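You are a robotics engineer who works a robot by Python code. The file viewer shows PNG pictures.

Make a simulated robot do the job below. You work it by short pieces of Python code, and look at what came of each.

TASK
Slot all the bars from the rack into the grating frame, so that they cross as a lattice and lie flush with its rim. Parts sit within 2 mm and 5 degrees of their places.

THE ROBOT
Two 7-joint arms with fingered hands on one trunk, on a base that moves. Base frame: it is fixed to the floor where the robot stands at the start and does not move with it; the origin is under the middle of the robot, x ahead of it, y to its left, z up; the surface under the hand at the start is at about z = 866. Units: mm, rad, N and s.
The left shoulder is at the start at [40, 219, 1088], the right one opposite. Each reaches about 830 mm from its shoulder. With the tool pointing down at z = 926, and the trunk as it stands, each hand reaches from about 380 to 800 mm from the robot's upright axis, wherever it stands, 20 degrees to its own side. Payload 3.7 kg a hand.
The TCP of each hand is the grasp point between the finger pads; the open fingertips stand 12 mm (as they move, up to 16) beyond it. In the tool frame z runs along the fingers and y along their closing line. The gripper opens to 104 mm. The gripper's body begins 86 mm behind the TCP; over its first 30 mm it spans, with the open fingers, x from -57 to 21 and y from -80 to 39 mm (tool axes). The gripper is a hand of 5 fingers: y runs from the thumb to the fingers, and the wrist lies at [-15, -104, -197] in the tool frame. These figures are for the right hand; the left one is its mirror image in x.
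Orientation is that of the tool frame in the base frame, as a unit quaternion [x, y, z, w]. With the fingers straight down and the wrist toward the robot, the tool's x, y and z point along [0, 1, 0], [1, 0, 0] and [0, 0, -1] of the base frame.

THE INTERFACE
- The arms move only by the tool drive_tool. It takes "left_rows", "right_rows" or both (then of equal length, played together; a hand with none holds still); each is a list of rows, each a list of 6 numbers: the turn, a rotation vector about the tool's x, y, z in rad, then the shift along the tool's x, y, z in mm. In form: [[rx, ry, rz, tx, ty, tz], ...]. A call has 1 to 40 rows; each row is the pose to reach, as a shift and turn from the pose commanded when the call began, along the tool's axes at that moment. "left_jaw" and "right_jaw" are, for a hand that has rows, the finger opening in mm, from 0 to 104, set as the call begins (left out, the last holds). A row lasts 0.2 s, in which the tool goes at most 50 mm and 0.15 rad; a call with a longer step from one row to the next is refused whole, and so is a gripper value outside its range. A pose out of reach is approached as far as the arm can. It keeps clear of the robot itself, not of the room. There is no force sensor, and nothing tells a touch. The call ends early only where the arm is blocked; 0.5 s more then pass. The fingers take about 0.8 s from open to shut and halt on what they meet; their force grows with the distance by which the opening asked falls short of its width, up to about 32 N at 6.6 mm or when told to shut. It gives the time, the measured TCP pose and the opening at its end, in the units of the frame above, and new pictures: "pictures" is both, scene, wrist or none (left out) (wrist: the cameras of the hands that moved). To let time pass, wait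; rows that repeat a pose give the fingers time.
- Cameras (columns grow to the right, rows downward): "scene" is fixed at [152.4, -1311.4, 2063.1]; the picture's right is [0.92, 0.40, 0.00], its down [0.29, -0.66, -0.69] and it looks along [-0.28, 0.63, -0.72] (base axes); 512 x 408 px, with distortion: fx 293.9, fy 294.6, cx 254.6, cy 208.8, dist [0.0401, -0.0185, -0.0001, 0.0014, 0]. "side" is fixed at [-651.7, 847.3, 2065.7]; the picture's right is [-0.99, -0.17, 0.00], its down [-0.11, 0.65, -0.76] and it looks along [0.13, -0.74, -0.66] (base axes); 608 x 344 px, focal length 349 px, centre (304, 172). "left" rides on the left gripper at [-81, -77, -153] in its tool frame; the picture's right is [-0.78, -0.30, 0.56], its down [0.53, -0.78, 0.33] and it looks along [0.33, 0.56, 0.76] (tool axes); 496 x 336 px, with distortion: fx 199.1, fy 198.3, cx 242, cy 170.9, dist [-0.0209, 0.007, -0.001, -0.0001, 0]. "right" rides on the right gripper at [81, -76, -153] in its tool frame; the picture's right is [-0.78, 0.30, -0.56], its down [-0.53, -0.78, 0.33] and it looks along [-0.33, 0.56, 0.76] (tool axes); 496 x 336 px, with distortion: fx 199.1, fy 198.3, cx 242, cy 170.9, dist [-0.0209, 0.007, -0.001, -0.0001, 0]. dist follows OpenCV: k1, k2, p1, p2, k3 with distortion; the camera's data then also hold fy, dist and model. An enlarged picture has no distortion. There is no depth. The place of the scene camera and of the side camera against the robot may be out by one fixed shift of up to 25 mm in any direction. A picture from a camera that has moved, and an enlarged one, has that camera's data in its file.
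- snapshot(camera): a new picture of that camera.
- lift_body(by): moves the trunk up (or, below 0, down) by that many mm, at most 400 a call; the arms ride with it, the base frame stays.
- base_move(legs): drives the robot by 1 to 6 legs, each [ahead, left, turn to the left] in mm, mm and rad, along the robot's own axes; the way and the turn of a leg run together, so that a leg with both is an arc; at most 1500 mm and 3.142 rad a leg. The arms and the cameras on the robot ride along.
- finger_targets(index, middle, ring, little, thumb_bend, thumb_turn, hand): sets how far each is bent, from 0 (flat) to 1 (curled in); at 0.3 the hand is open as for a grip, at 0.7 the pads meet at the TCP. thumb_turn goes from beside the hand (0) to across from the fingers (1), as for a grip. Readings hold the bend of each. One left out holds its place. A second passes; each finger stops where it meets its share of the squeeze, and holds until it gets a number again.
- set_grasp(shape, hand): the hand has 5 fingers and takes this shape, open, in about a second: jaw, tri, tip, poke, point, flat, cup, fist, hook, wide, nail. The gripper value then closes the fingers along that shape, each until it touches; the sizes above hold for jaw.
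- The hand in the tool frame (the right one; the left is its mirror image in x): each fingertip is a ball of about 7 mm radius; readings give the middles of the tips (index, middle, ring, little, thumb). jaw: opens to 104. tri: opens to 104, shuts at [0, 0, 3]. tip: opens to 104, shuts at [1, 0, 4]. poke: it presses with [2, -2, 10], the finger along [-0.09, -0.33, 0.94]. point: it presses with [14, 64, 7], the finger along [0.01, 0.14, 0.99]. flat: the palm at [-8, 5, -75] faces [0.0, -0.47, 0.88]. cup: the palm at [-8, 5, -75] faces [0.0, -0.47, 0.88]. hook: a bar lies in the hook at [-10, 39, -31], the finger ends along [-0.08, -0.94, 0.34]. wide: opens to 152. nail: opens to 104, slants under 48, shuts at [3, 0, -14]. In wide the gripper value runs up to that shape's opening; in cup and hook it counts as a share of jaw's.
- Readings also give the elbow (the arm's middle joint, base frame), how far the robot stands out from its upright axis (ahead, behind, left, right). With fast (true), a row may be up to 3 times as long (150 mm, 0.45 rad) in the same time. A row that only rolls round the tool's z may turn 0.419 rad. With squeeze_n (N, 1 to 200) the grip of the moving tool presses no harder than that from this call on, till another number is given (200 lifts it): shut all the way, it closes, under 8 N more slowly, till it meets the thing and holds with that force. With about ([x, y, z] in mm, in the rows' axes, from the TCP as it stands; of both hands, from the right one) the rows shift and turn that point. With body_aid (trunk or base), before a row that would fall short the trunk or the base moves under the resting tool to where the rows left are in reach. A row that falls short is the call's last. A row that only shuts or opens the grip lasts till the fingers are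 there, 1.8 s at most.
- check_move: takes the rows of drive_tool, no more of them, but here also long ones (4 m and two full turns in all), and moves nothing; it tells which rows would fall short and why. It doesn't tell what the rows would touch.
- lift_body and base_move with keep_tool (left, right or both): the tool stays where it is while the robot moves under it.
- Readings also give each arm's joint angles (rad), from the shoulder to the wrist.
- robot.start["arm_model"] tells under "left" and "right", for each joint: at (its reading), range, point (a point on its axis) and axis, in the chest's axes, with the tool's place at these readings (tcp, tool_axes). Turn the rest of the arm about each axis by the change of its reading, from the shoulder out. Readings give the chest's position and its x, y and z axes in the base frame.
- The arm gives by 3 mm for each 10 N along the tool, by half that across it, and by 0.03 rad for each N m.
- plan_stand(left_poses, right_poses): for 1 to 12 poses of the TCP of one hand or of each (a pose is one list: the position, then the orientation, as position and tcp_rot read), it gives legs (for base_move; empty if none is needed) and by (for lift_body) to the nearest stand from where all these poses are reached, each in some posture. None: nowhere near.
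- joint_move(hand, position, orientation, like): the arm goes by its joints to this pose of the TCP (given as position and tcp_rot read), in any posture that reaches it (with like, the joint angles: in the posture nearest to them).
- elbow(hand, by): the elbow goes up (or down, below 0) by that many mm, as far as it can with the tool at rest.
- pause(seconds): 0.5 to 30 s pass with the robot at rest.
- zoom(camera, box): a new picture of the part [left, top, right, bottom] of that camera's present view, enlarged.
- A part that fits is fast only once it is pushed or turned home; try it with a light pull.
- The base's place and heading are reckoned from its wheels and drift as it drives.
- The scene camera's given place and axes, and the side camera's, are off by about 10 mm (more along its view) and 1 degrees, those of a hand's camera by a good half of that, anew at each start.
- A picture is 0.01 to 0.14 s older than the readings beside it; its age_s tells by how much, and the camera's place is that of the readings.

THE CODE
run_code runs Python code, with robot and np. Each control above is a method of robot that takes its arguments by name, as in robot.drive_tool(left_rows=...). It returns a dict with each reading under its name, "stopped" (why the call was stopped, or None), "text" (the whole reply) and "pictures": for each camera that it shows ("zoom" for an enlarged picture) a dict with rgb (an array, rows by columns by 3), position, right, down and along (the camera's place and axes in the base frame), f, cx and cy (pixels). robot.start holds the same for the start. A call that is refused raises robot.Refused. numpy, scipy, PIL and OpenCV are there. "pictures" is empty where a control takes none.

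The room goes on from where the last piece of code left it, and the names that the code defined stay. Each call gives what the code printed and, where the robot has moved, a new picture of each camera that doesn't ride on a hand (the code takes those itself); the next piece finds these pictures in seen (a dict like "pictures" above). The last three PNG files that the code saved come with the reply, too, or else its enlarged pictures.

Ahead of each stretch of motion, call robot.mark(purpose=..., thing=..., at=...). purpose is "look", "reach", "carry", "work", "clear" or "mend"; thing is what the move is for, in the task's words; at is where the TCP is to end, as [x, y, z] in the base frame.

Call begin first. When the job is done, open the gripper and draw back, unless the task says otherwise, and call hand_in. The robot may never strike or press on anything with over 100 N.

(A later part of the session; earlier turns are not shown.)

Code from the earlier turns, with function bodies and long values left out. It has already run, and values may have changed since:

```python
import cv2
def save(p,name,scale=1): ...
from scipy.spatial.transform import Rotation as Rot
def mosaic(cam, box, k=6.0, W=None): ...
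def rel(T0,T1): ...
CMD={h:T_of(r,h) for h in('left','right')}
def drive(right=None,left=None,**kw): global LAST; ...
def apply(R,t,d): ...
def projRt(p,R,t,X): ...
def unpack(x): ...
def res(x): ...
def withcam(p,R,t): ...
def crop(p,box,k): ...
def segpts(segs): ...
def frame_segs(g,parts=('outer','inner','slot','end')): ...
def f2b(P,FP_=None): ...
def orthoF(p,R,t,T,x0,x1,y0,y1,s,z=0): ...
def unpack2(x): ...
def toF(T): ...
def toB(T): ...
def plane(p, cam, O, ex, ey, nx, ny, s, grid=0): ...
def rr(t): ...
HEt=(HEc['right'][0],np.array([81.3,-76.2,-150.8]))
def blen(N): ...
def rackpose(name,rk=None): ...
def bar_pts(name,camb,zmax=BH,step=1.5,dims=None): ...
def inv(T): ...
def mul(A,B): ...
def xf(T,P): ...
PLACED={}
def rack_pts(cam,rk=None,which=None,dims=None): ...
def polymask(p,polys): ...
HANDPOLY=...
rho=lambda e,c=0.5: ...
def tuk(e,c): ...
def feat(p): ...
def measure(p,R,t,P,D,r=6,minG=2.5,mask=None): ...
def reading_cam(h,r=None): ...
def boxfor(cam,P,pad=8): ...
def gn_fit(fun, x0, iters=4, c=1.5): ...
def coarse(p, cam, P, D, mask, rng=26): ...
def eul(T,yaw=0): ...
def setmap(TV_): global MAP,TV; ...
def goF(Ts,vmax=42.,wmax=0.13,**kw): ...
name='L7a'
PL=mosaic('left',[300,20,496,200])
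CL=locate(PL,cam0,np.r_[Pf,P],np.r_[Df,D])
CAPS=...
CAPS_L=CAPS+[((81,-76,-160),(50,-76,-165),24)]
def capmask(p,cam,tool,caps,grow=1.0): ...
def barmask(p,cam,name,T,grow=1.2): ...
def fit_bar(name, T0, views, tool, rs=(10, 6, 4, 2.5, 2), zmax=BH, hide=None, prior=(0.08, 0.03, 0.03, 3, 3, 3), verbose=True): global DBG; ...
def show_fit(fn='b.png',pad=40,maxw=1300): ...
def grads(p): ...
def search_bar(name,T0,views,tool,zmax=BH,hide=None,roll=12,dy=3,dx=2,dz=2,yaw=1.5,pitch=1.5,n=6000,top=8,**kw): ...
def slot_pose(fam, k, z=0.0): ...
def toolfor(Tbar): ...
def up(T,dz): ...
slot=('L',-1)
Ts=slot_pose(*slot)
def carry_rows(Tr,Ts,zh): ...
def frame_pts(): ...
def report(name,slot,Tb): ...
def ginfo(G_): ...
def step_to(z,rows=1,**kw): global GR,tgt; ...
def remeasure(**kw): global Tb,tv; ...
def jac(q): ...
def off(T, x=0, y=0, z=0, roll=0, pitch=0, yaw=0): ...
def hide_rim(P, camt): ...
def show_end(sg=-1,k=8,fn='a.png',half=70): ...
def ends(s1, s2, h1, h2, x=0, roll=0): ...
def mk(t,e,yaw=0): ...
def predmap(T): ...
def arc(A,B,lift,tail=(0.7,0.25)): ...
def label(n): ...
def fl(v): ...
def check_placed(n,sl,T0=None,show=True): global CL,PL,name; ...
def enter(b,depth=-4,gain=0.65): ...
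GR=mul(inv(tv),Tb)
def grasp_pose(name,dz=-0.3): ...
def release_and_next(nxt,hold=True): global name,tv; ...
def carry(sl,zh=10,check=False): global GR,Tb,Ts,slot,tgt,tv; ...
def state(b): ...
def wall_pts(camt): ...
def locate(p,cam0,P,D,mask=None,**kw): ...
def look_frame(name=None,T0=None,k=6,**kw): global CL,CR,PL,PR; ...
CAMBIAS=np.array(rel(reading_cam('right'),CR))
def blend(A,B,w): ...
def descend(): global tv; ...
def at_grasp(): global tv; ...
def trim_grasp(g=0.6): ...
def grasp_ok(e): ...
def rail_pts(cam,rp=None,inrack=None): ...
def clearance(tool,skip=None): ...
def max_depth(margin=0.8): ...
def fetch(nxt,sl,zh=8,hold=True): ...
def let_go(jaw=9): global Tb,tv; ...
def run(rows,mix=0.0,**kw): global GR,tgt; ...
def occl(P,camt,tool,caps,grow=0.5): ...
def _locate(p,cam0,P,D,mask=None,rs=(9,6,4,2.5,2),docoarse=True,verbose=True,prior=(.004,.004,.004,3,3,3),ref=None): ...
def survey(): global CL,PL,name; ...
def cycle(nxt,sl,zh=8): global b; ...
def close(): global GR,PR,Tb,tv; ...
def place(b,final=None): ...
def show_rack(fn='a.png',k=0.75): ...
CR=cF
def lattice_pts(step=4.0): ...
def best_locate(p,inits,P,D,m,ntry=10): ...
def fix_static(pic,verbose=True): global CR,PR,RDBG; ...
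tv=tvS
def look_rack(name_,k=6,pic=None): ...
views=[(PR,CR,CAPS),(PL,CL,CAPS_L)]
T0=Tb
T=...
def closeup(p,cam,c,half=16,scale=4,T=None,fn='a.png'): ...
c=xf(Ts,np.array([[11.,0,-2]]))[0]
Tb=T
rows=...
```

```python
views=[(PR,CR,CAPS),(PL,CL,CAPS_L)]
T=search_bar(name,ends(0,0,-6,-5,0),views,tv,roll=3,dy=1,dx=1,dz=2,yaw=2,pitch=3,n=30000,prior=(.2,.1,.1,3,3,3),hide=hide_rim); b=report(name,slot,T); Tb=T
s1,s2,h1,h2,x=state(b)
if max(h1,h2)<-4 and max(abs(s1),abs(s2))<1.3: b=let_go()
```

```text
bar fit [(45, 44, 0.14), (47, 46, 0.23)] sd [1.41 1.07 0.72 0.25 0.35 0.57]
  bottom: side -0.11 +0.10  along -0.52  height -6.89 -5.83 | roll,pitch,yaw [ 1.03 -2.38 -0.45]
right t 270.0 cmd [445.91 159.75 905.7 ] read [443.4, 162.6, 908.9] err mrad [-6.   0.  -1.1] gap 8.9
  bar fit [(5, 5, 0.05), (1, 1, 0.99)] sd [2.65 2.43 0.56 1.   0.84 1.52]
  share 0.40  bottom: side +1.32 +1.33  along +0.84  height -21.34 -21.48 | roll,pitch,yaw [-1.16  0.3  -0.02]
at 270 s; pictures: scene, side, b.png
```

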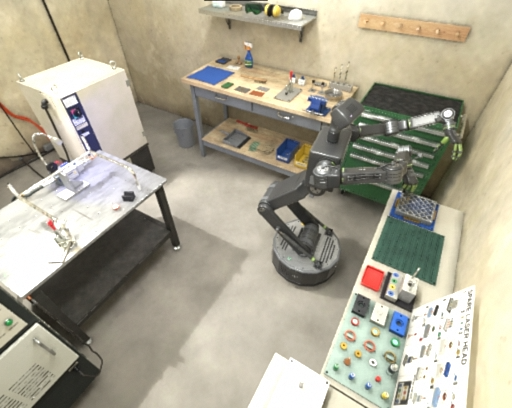

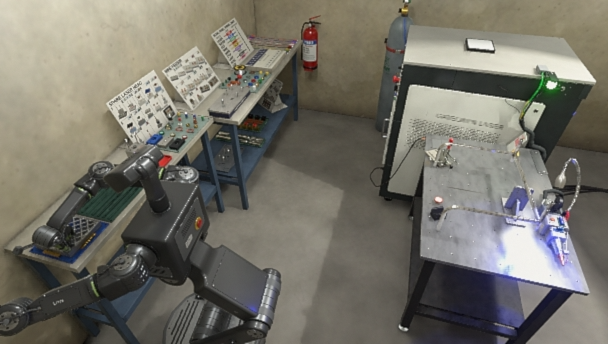

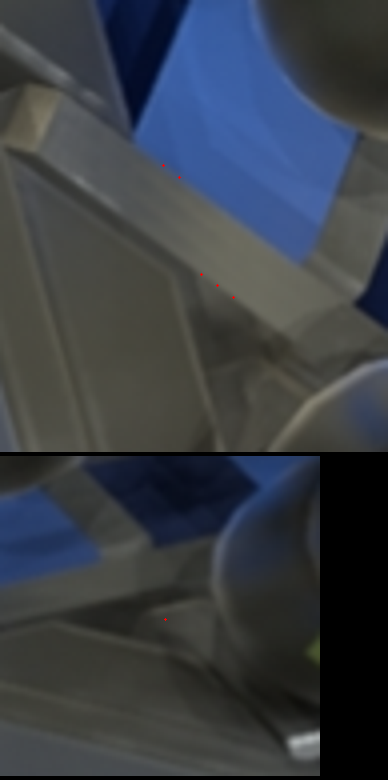

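```python
PLACED[name]=(slot,Ts)
print(HANDPOLY)
Cn=np.array([[89,89,0],[-89,89,0],[-89,-89,0],[89,-89,0]],float); print(np.round([toB((np.eye(3),c))[1] for c in Cn]))
A=CMD['right']; pp={'f':199.1,'cx':242,'cy':170.9}
for pos,yaw in (((400,20,1010),0),((420,-20,1000),0.3),((430,-40,1000),0.5),((400,-20,1000),0.5),((420,-60,1010),0.7)):
    E=(Rot.from_rotvec([0,0,yaw]).as_matrix()@A[0],np.array(pos,float)); cam=mul(toF(E),HEt)
    q=xf(inv(cam),Cn); uv=q[:,:2]/q[:,2:]*199.1+[242,171]; print(pos,yaw,np.round(uv).tolist())
```

```text
[[-0.06  0.12]
 [-0.03  0.  ]
 [ 0.06 -0.09]
 [ 0.27 -0.2 ]
 [ 0.38 -0.22]
 [ 0.81 -0.03]
 [ 1.91  0.42]
 [ 1.91  1.13]
 [ 0.77  1.13]
 [ 0.61  0.75]
 [ 0.47  0.52]
 [ 0.41  0.41]
 [ 0.15  0.45]
 [ 0.05  0.39]
 [-0.06  0.34]
 [-0.08  0.26]]
[[611. 163. 899.]
 [434. 183. 899.]
 [414.   6. 899.]
 [590. -14. 899.]]
(400, 20, 1010) 0 [[-19.0, 70.0], [-9.0, 267.0], [197.0, 213.0], [168.0, 100.0]]
(420, -20, 1000) 0.3 [[11.0, 45.0], [-91.0, 230.0], [175.0, 232.0], [182.0, 111.0]]
(430, -40, 1000) 0.5 [[43.0, 36.0], [-113.0, 179.0], [155.0, 235.0], [190.0, 118.0]]
(400, -20, 1000) 0.5 [[76.0, 32.0], [-38.0, 150.0], [177.0, 211.0], [203.0, 109.0]]
(420, -60, 1010) 0.7 [[84.0, 30.0], [-76.0, 111.0], [139.0, 213.0], [197.0, 117.0]]
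at 270 s; pictures: none, as the robot has not moved
```

```python
E=(Rot.from_rotvec([0,0,0.4]).as_matrix()@A[0],np.array([385.,10,1030])); cam=mul(toF(E),HEt)
q=xf(inv(cam),Cn); print(np.round(q[:,:2]/q[:,2:]*199.1+[242,171]).tolist())
A1=up(A,22); W=arc(A1,E,25)
ck=robot.check_move(right_rows=[[float(v) for v in rel(A,P)] for P in [up(A,7),A1]+W]); print(ck['text'][:400])
if 'short' not in ck['text'] or 'no row' in ck['text'].lower() or 'none' in ck['text'].lower():
    robot.mark(purpose='clear',thing=label(name),at=fl(E[1]))
    drive(right=[up(A,7),A1]); drive(right=W,right_jaw=70)
```

```text
[[83.0, 55.0], [15.0, 174.0], [188.0, 208.0], [201.0, 113.0]]
every row is in reach
right fingertips at the last pose, as now bent (base frame): [[397.0, 14.0, 1028.0], [388.0, -1.0, 1029.0], [366.0, -4.0, 1098.0], [360.0, -13.0, 1104.0], [373.0, 15.0, 1029.0]]
right t 270.9 cmd [445.91 159.75 927.7 ] read [443.5, 162.6, 931.1] err mrad [-6.   0.  -1.1] gap 8.5
right t 272.7 cmd [ 385.   10. 1030.] read [381.6, 13.5, 1032.3] err mrad [-1.3 -1.9 -7.6] gap 71.9
at 273 s; pictures: scene, side
```

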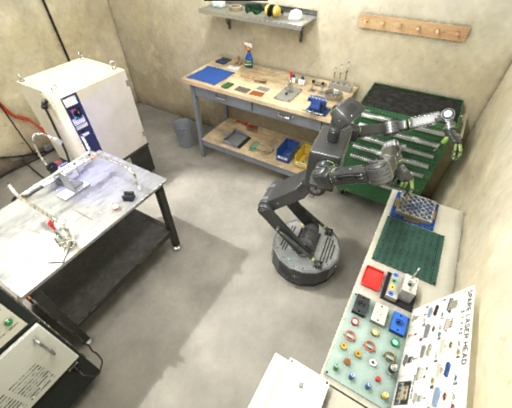

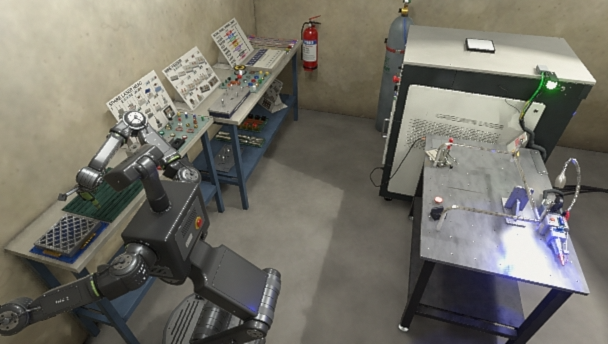

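```python
name=None
cam0=reading_cam('right'); cam1=apply(*cam0,CAMBIAS); P,D=frame_pts()
PR=mosaic('right',[0,40,220,225],6); m=polymask(PR,[HANDPOLY])
CR=best_locate(PR,[cam0,cam1],P,D,m); CR=locate(PR,CR,P,D,m,docoarse=False,rs=(3,2)); tv=mul(CR,inv(HEt))
PL=mosaic('left',boxfor(CL,np.r_[P,P+[0,0,15]],4)); CL=locate(PL,CL,P,D,np.zeros(PL['rgb'].shape[:2],bool),rs=(4,2.5,2))
def top_pts(n,step=1.5):
    Lh=blen(int(n[1]))/2-2.5; xs=np.arange(-Lh,Lh,step); ph=np.abs((xs+12.96)%25.92-12.96); xs=xs[ph>(4.0 if n[0]=='L' else 2.5)]
    return np.concatenate([np.c_[xs,np.full(len(xs),y),np.zeros(len(xs))] for y in(-1.5,1.5)])
for n,(sl,_) in PLACED.items():
    S=slot_pose(*sl); Pn=top_pts(n); Lh=blen(int(n[1]))/2; x=np.zeros(4); Dn=np.tile(S[0][:,0],(len(Pn),1))
    def pts(x): u=Pn[:,0]/Lh; return xf(S,Pn+np.c_[0*u,x[0]+x[1]*u,x[2]+x[3]*u])
    for r_ in (4,2.5,2):
        M=[(p,c_)+tuple(measure(p,*c_,pts(x),Dn,r=r_)) for p,c_ in((PR,CR),(PL,CL))]
        fun=lambda x:(np.concatenate([((projRt(p,*c_,pts(x))-mm)*nn).sum(1)[w>0] for p,c_,mm,nn,w in M]),np.concatenate([w[w>0] for p,c_,mm,nn,w in M]),x/np.array([.6,.4,2,1.5]))
        x,e,w,Cv=gn_fit(fun,x,3,c=max(0.8,r_*.5))
    print('%-4s %s n %3d inl %.2f  side %+.2f %+.2f  top above rim %+.2f %+.2f  sd %.2f'%(n,sl,len(e),(np.abs(e)<1).mean(),x[0]+x[1],x[0]-x[1],-(x[2]+x[3]),-(x[2]-x[3]),np.sqrt(Cv[2,2])))
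save(PR,'a.png',1.0); save(PL,'b.png',1.0)
p=robot.zoom(camera='scene',box=[355,180,475,310])['pictures']['zoom']; save(p,'c.png',1.6)
```

```text
locate n 234 inl 212 med 0.17
  locate n 240 inl 168 med 0.59
L7a  ('L', -1) n 223 inl 0.85  side +0.23 -0.32  top above rim -1.18 +0.96  sd 0.09
L9   ('L', 0) n 281 inl 0.91  side -0.40 -0.16  top above rim +0.64 +0.04  sd 0.08
L7b  ('L', 1) n 212 inl 0.91  side +0.33 +0.29  top above rim -0.18 -0.54  sd 0.09
L5a  ('L', 2) n 148 inl 0.89  side +0.05 -0.23  top above rim +0.38 +0.19  sd 0.10
L5b  ('L', -2) n 152 inl 0.89  side +0.09 +0.10  top above rim +0.78 +0.39  sd 0.15
L3a  ('L', -3) n  96 inl 0.88  side +0.01 +0.25  top above rim -0.90 +1.29  sd 0.14
L3b  ('L', 3) n 101 inl 0.88  side +0.09 +0.14  top above rim -0.11 -0.57  sd 0.10
L1b  ('L', 4) n  40 inl 0.93  side -0.24 +0.11  top above rim +0.42 -0.36  sd 0.13
L1a  ('L', -4) n  36 inl 0.92  side -0.07 -0.12  top above rim -0.15 +0.38  sd 0.16
U9   ('U', 0) n 299 inl 0.91  side -0.36 -0.01  top above rim +1.25 +0.12  sd 0.28
U7a  ('U', -1) n 223 inl 0.95  side -0.09 -0.15  top above rim +0.78 +0.82  sd 0.29
U7b  ('U', 1) n 223 inl 0.94  side -0.16 -0.43  top above rim -0.11 +0.47  sd 0.37
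U5b  ('U', 2) n 162 inl 0.93  side -0.26 -0.47  top above rim +0.26 +0.43  sd 0.46
U5a  ('U', -2) n 163 inl 0.92  side -0.07 +0.19  top above rim +0.12 -0.31  sd 0.32
U3b  ('U', 3) n  99 inl 0.92  side -0.31 -0.47  top above rim +0.47 +0.48  sd 0.51
U3a  ('U', -3) n 100 inl 0.93  side +0.24 +0.30  top above rim -0.60 -1.04  sd 0.34
U1b  ('U', 4) n  43 inl 0.88  side +0.13 +0.24  top above rim -0.48 -0.81  sd 0.52
U1a  ('U', -4) n  39 inl 0.92  side +0.35 +0.26  top above rim -0.85 -1.15  sd 0.35
at 273 s; pictures: a.png, b.png, c.png
```

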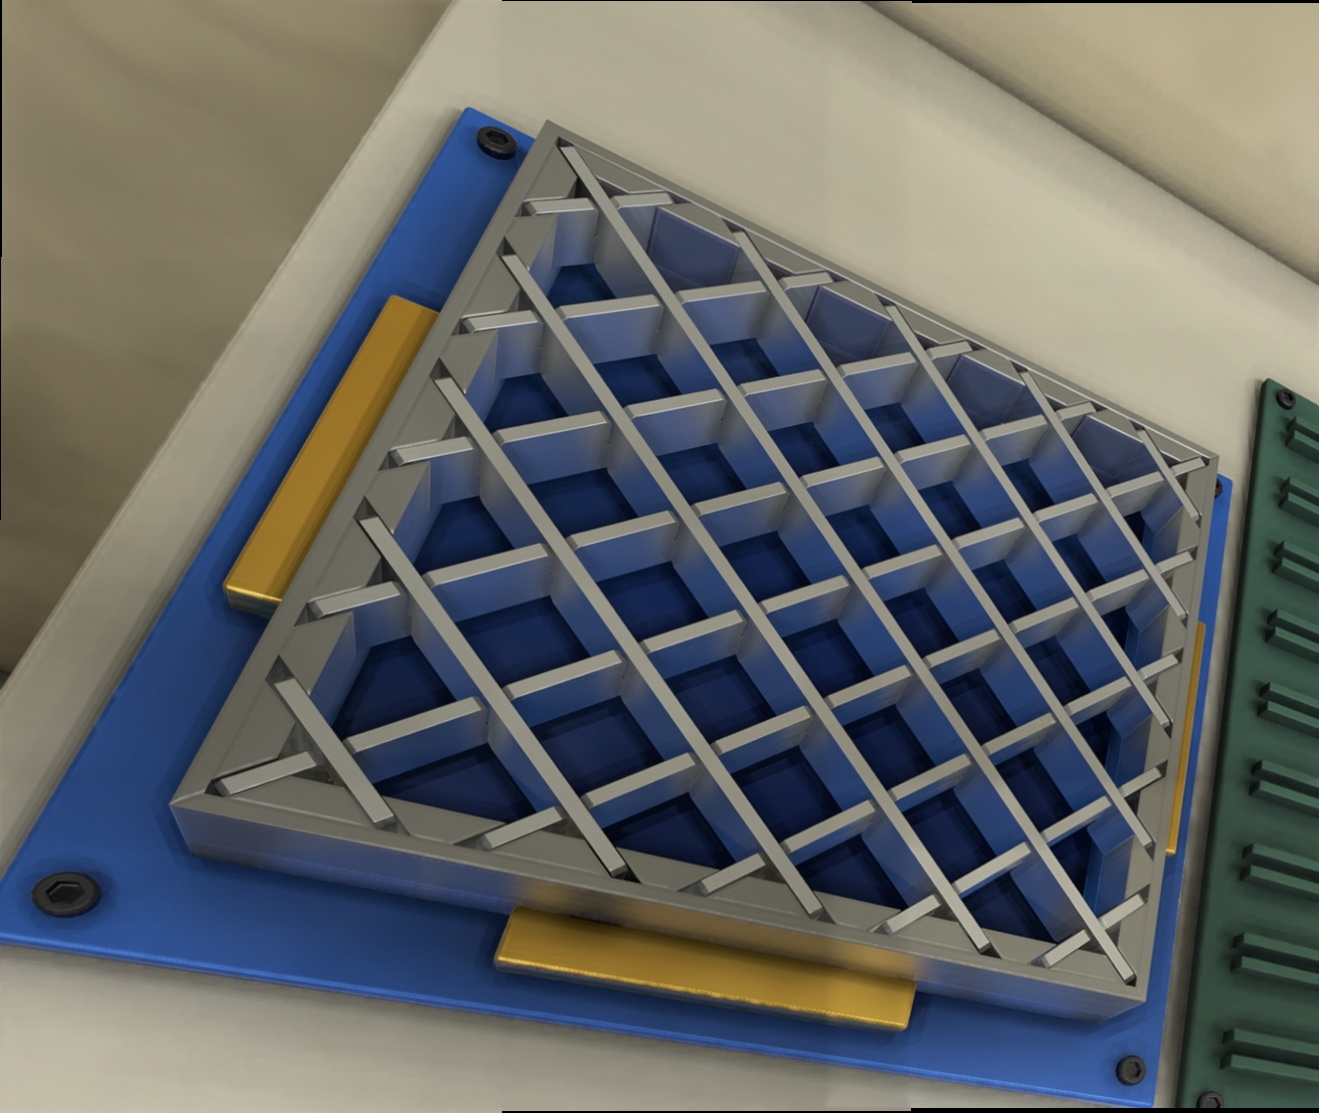

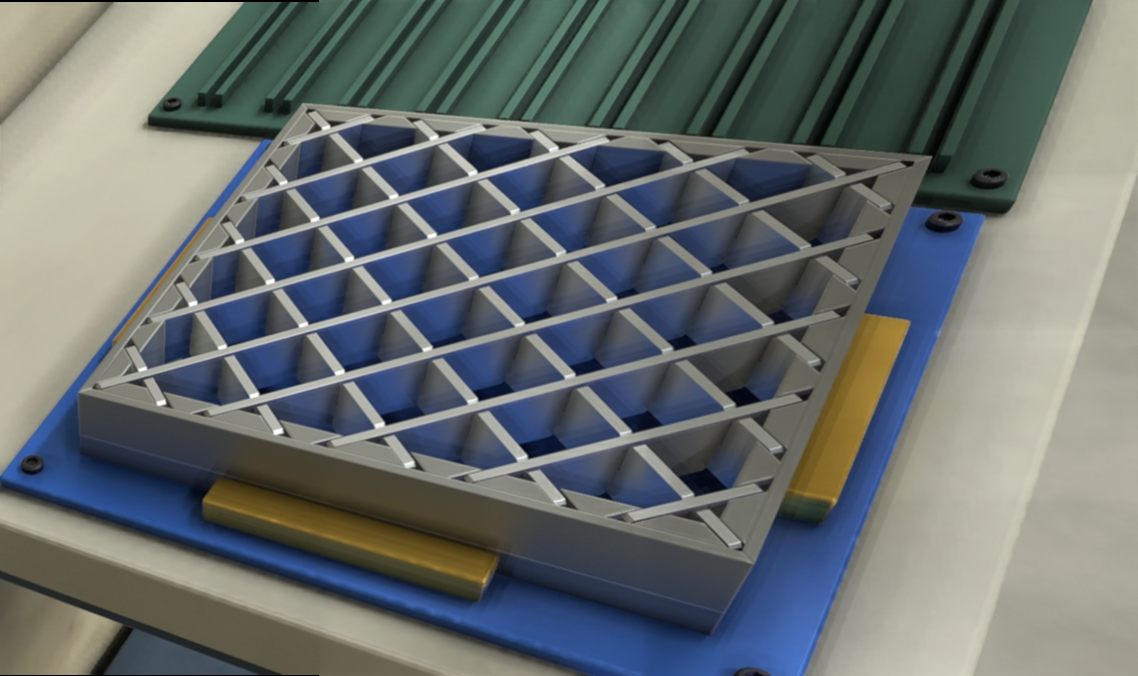

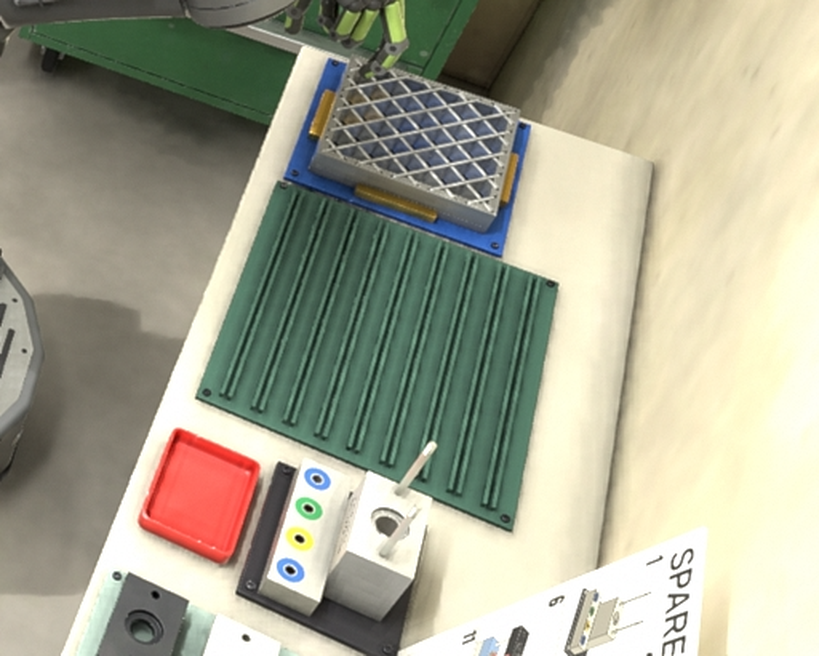

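```python
m0=np.zeros(PL['rgb'].shape[:2],bool)
CL=best_locate(PL,[CL],P,D,m0,ntry=20); CL=locate(PL,CL,P,D,m0,docoarse=False,rs=(3,2))
for n,(sl,_) in PLACED.items():
    S=slot_pose(*sl); Pn=top_pts(n); Lh=blen(int(n[1]))/2; x=np.zeros(4); Dn=np.tile(S[0][:,0],(len(Pn),1))
    def pts(x): u=Pn[:,0]/Lh; return xf(S,Pn+np.c_[0*u,x[0]+x[1]*u,x[2]+x[3]*u])
    for r_ in (3,2.5,2):
        M=[(p,c_)+tuple(measure(p,*c_,pts(x),Dn,r=r_)) for p,c_ in((PR,CR),(PL,CL))]
        fun=lambda x:(np.concatenate([((projRt(p,*c_,pts(x))-mm)*nn).sum(1)[w>0] for p,c_,mm,nn,w in M]),np.concatenate([w[w>0] for p,c_,mm,nn,w in M]),x/np.array([.6,.4,2,1.5]))
        x,e,w,Cv=gn_fit(fun,x,3,c=max(0.8,r_*.5))
    print('%-4s %s n %3d inl %.2f  side %+.2f %+.2f  top above rim %+.2f %+.2f  sd %.2f'%(n,sl,len(e),(np.abs(e)<1).mean(),x[0]+x[1],x[0]-x[1],-(x[2]+x[3]),-(x[2]-x[3]),np.sqrt(Cv[2,2])))
```

```text
locate n 246 inl 209 med 0.17
L7a  ('L', -1) n 340 inl 1.00  side -0.07 -0.01  top above rim -0.01 -0.20  sd 0.03
L9   ('L', 0) n 436 inl 1.00  side -0.17 -0.06  top above rim -0.03 -0.24  sd 0.03
L7b  ('L', 1) n 340 inl 1.00  side +0.28 +0.13  top above rim -0.06 -0.18  sd 0.03
L5a  ('L', 2) n 244 inl 0.99  side +0.27 -0.05  top above rim -0.02 -0.14  sd 0.03
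L5b  ('L', -2) n 244 inl 1.00  side +0.22 +0.19  top above rim -0.03 -0.15  sd 0.03
L3a  ('L', -3) n 147 inl 1.00  side -0.06 +0.35  top above rim -0.01 -0.13  sd 0.05
L3b  ('L', 3) n 148 inl 1.00  side +0.04 -0.17  top above rim -0.04 -0.09  sd 0.04
L1b  ('L', 4) n  52 inl 1.00  side +0.12 -0.10  top above rim -0.08 -0.08  sd 0.08
L1a  ('L', -4) n  52 inl 1.00  side -0.07 -0.13  top above rim -0.01 -0.01  sd 0.08
U9   ('U', 0) n 508 inl 0.99  side +0.37 +0.12  top above rim -0.17 -0.13  sd 0.06
U7a  ('U', -1) n 396 inl 1.00  side +0.28 +0.24  top above rim -0.09 -0.11  sd 0.06
U7b  ('U', 1) n 395 inl 1.00  side +0.02 +0.05  top above rim -0.40 -0.33  sd 0.08
U5b  ('U', 2) n 284 inl 1.00  side +0.10 +0.32  top above rim -0.25 -0.72  sd 0.10
U5a  ('U', -2) n 284 inl 1.00  side -0.00 +0.11  top above rim -0.08 -0.06  sd 0.07
U3b  ('U', 3) n 171 inl 0.97  side +0.26 +0.48  top above rim -0.25 -0.75  sd 0.15
U3a  ('U', -3) n 172 inl 1.00  side +0.12 +0.07  top above rim -0.09 -0.03  sd 0.08
U1b  ('U', 4) n  59 inl 1.00  side +0.22 +0.20  top above rim -0.62 -0.75  sd 0.26
U1a  ('U', -4) n  60 inl 1.00  side +0.23 +0.11  top above rim +0.03 -0.07  sd 0.12
at 273 s; pictures: none, as the robot has not moved
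```

Request:
hand_in()

```text
Handed in.
```

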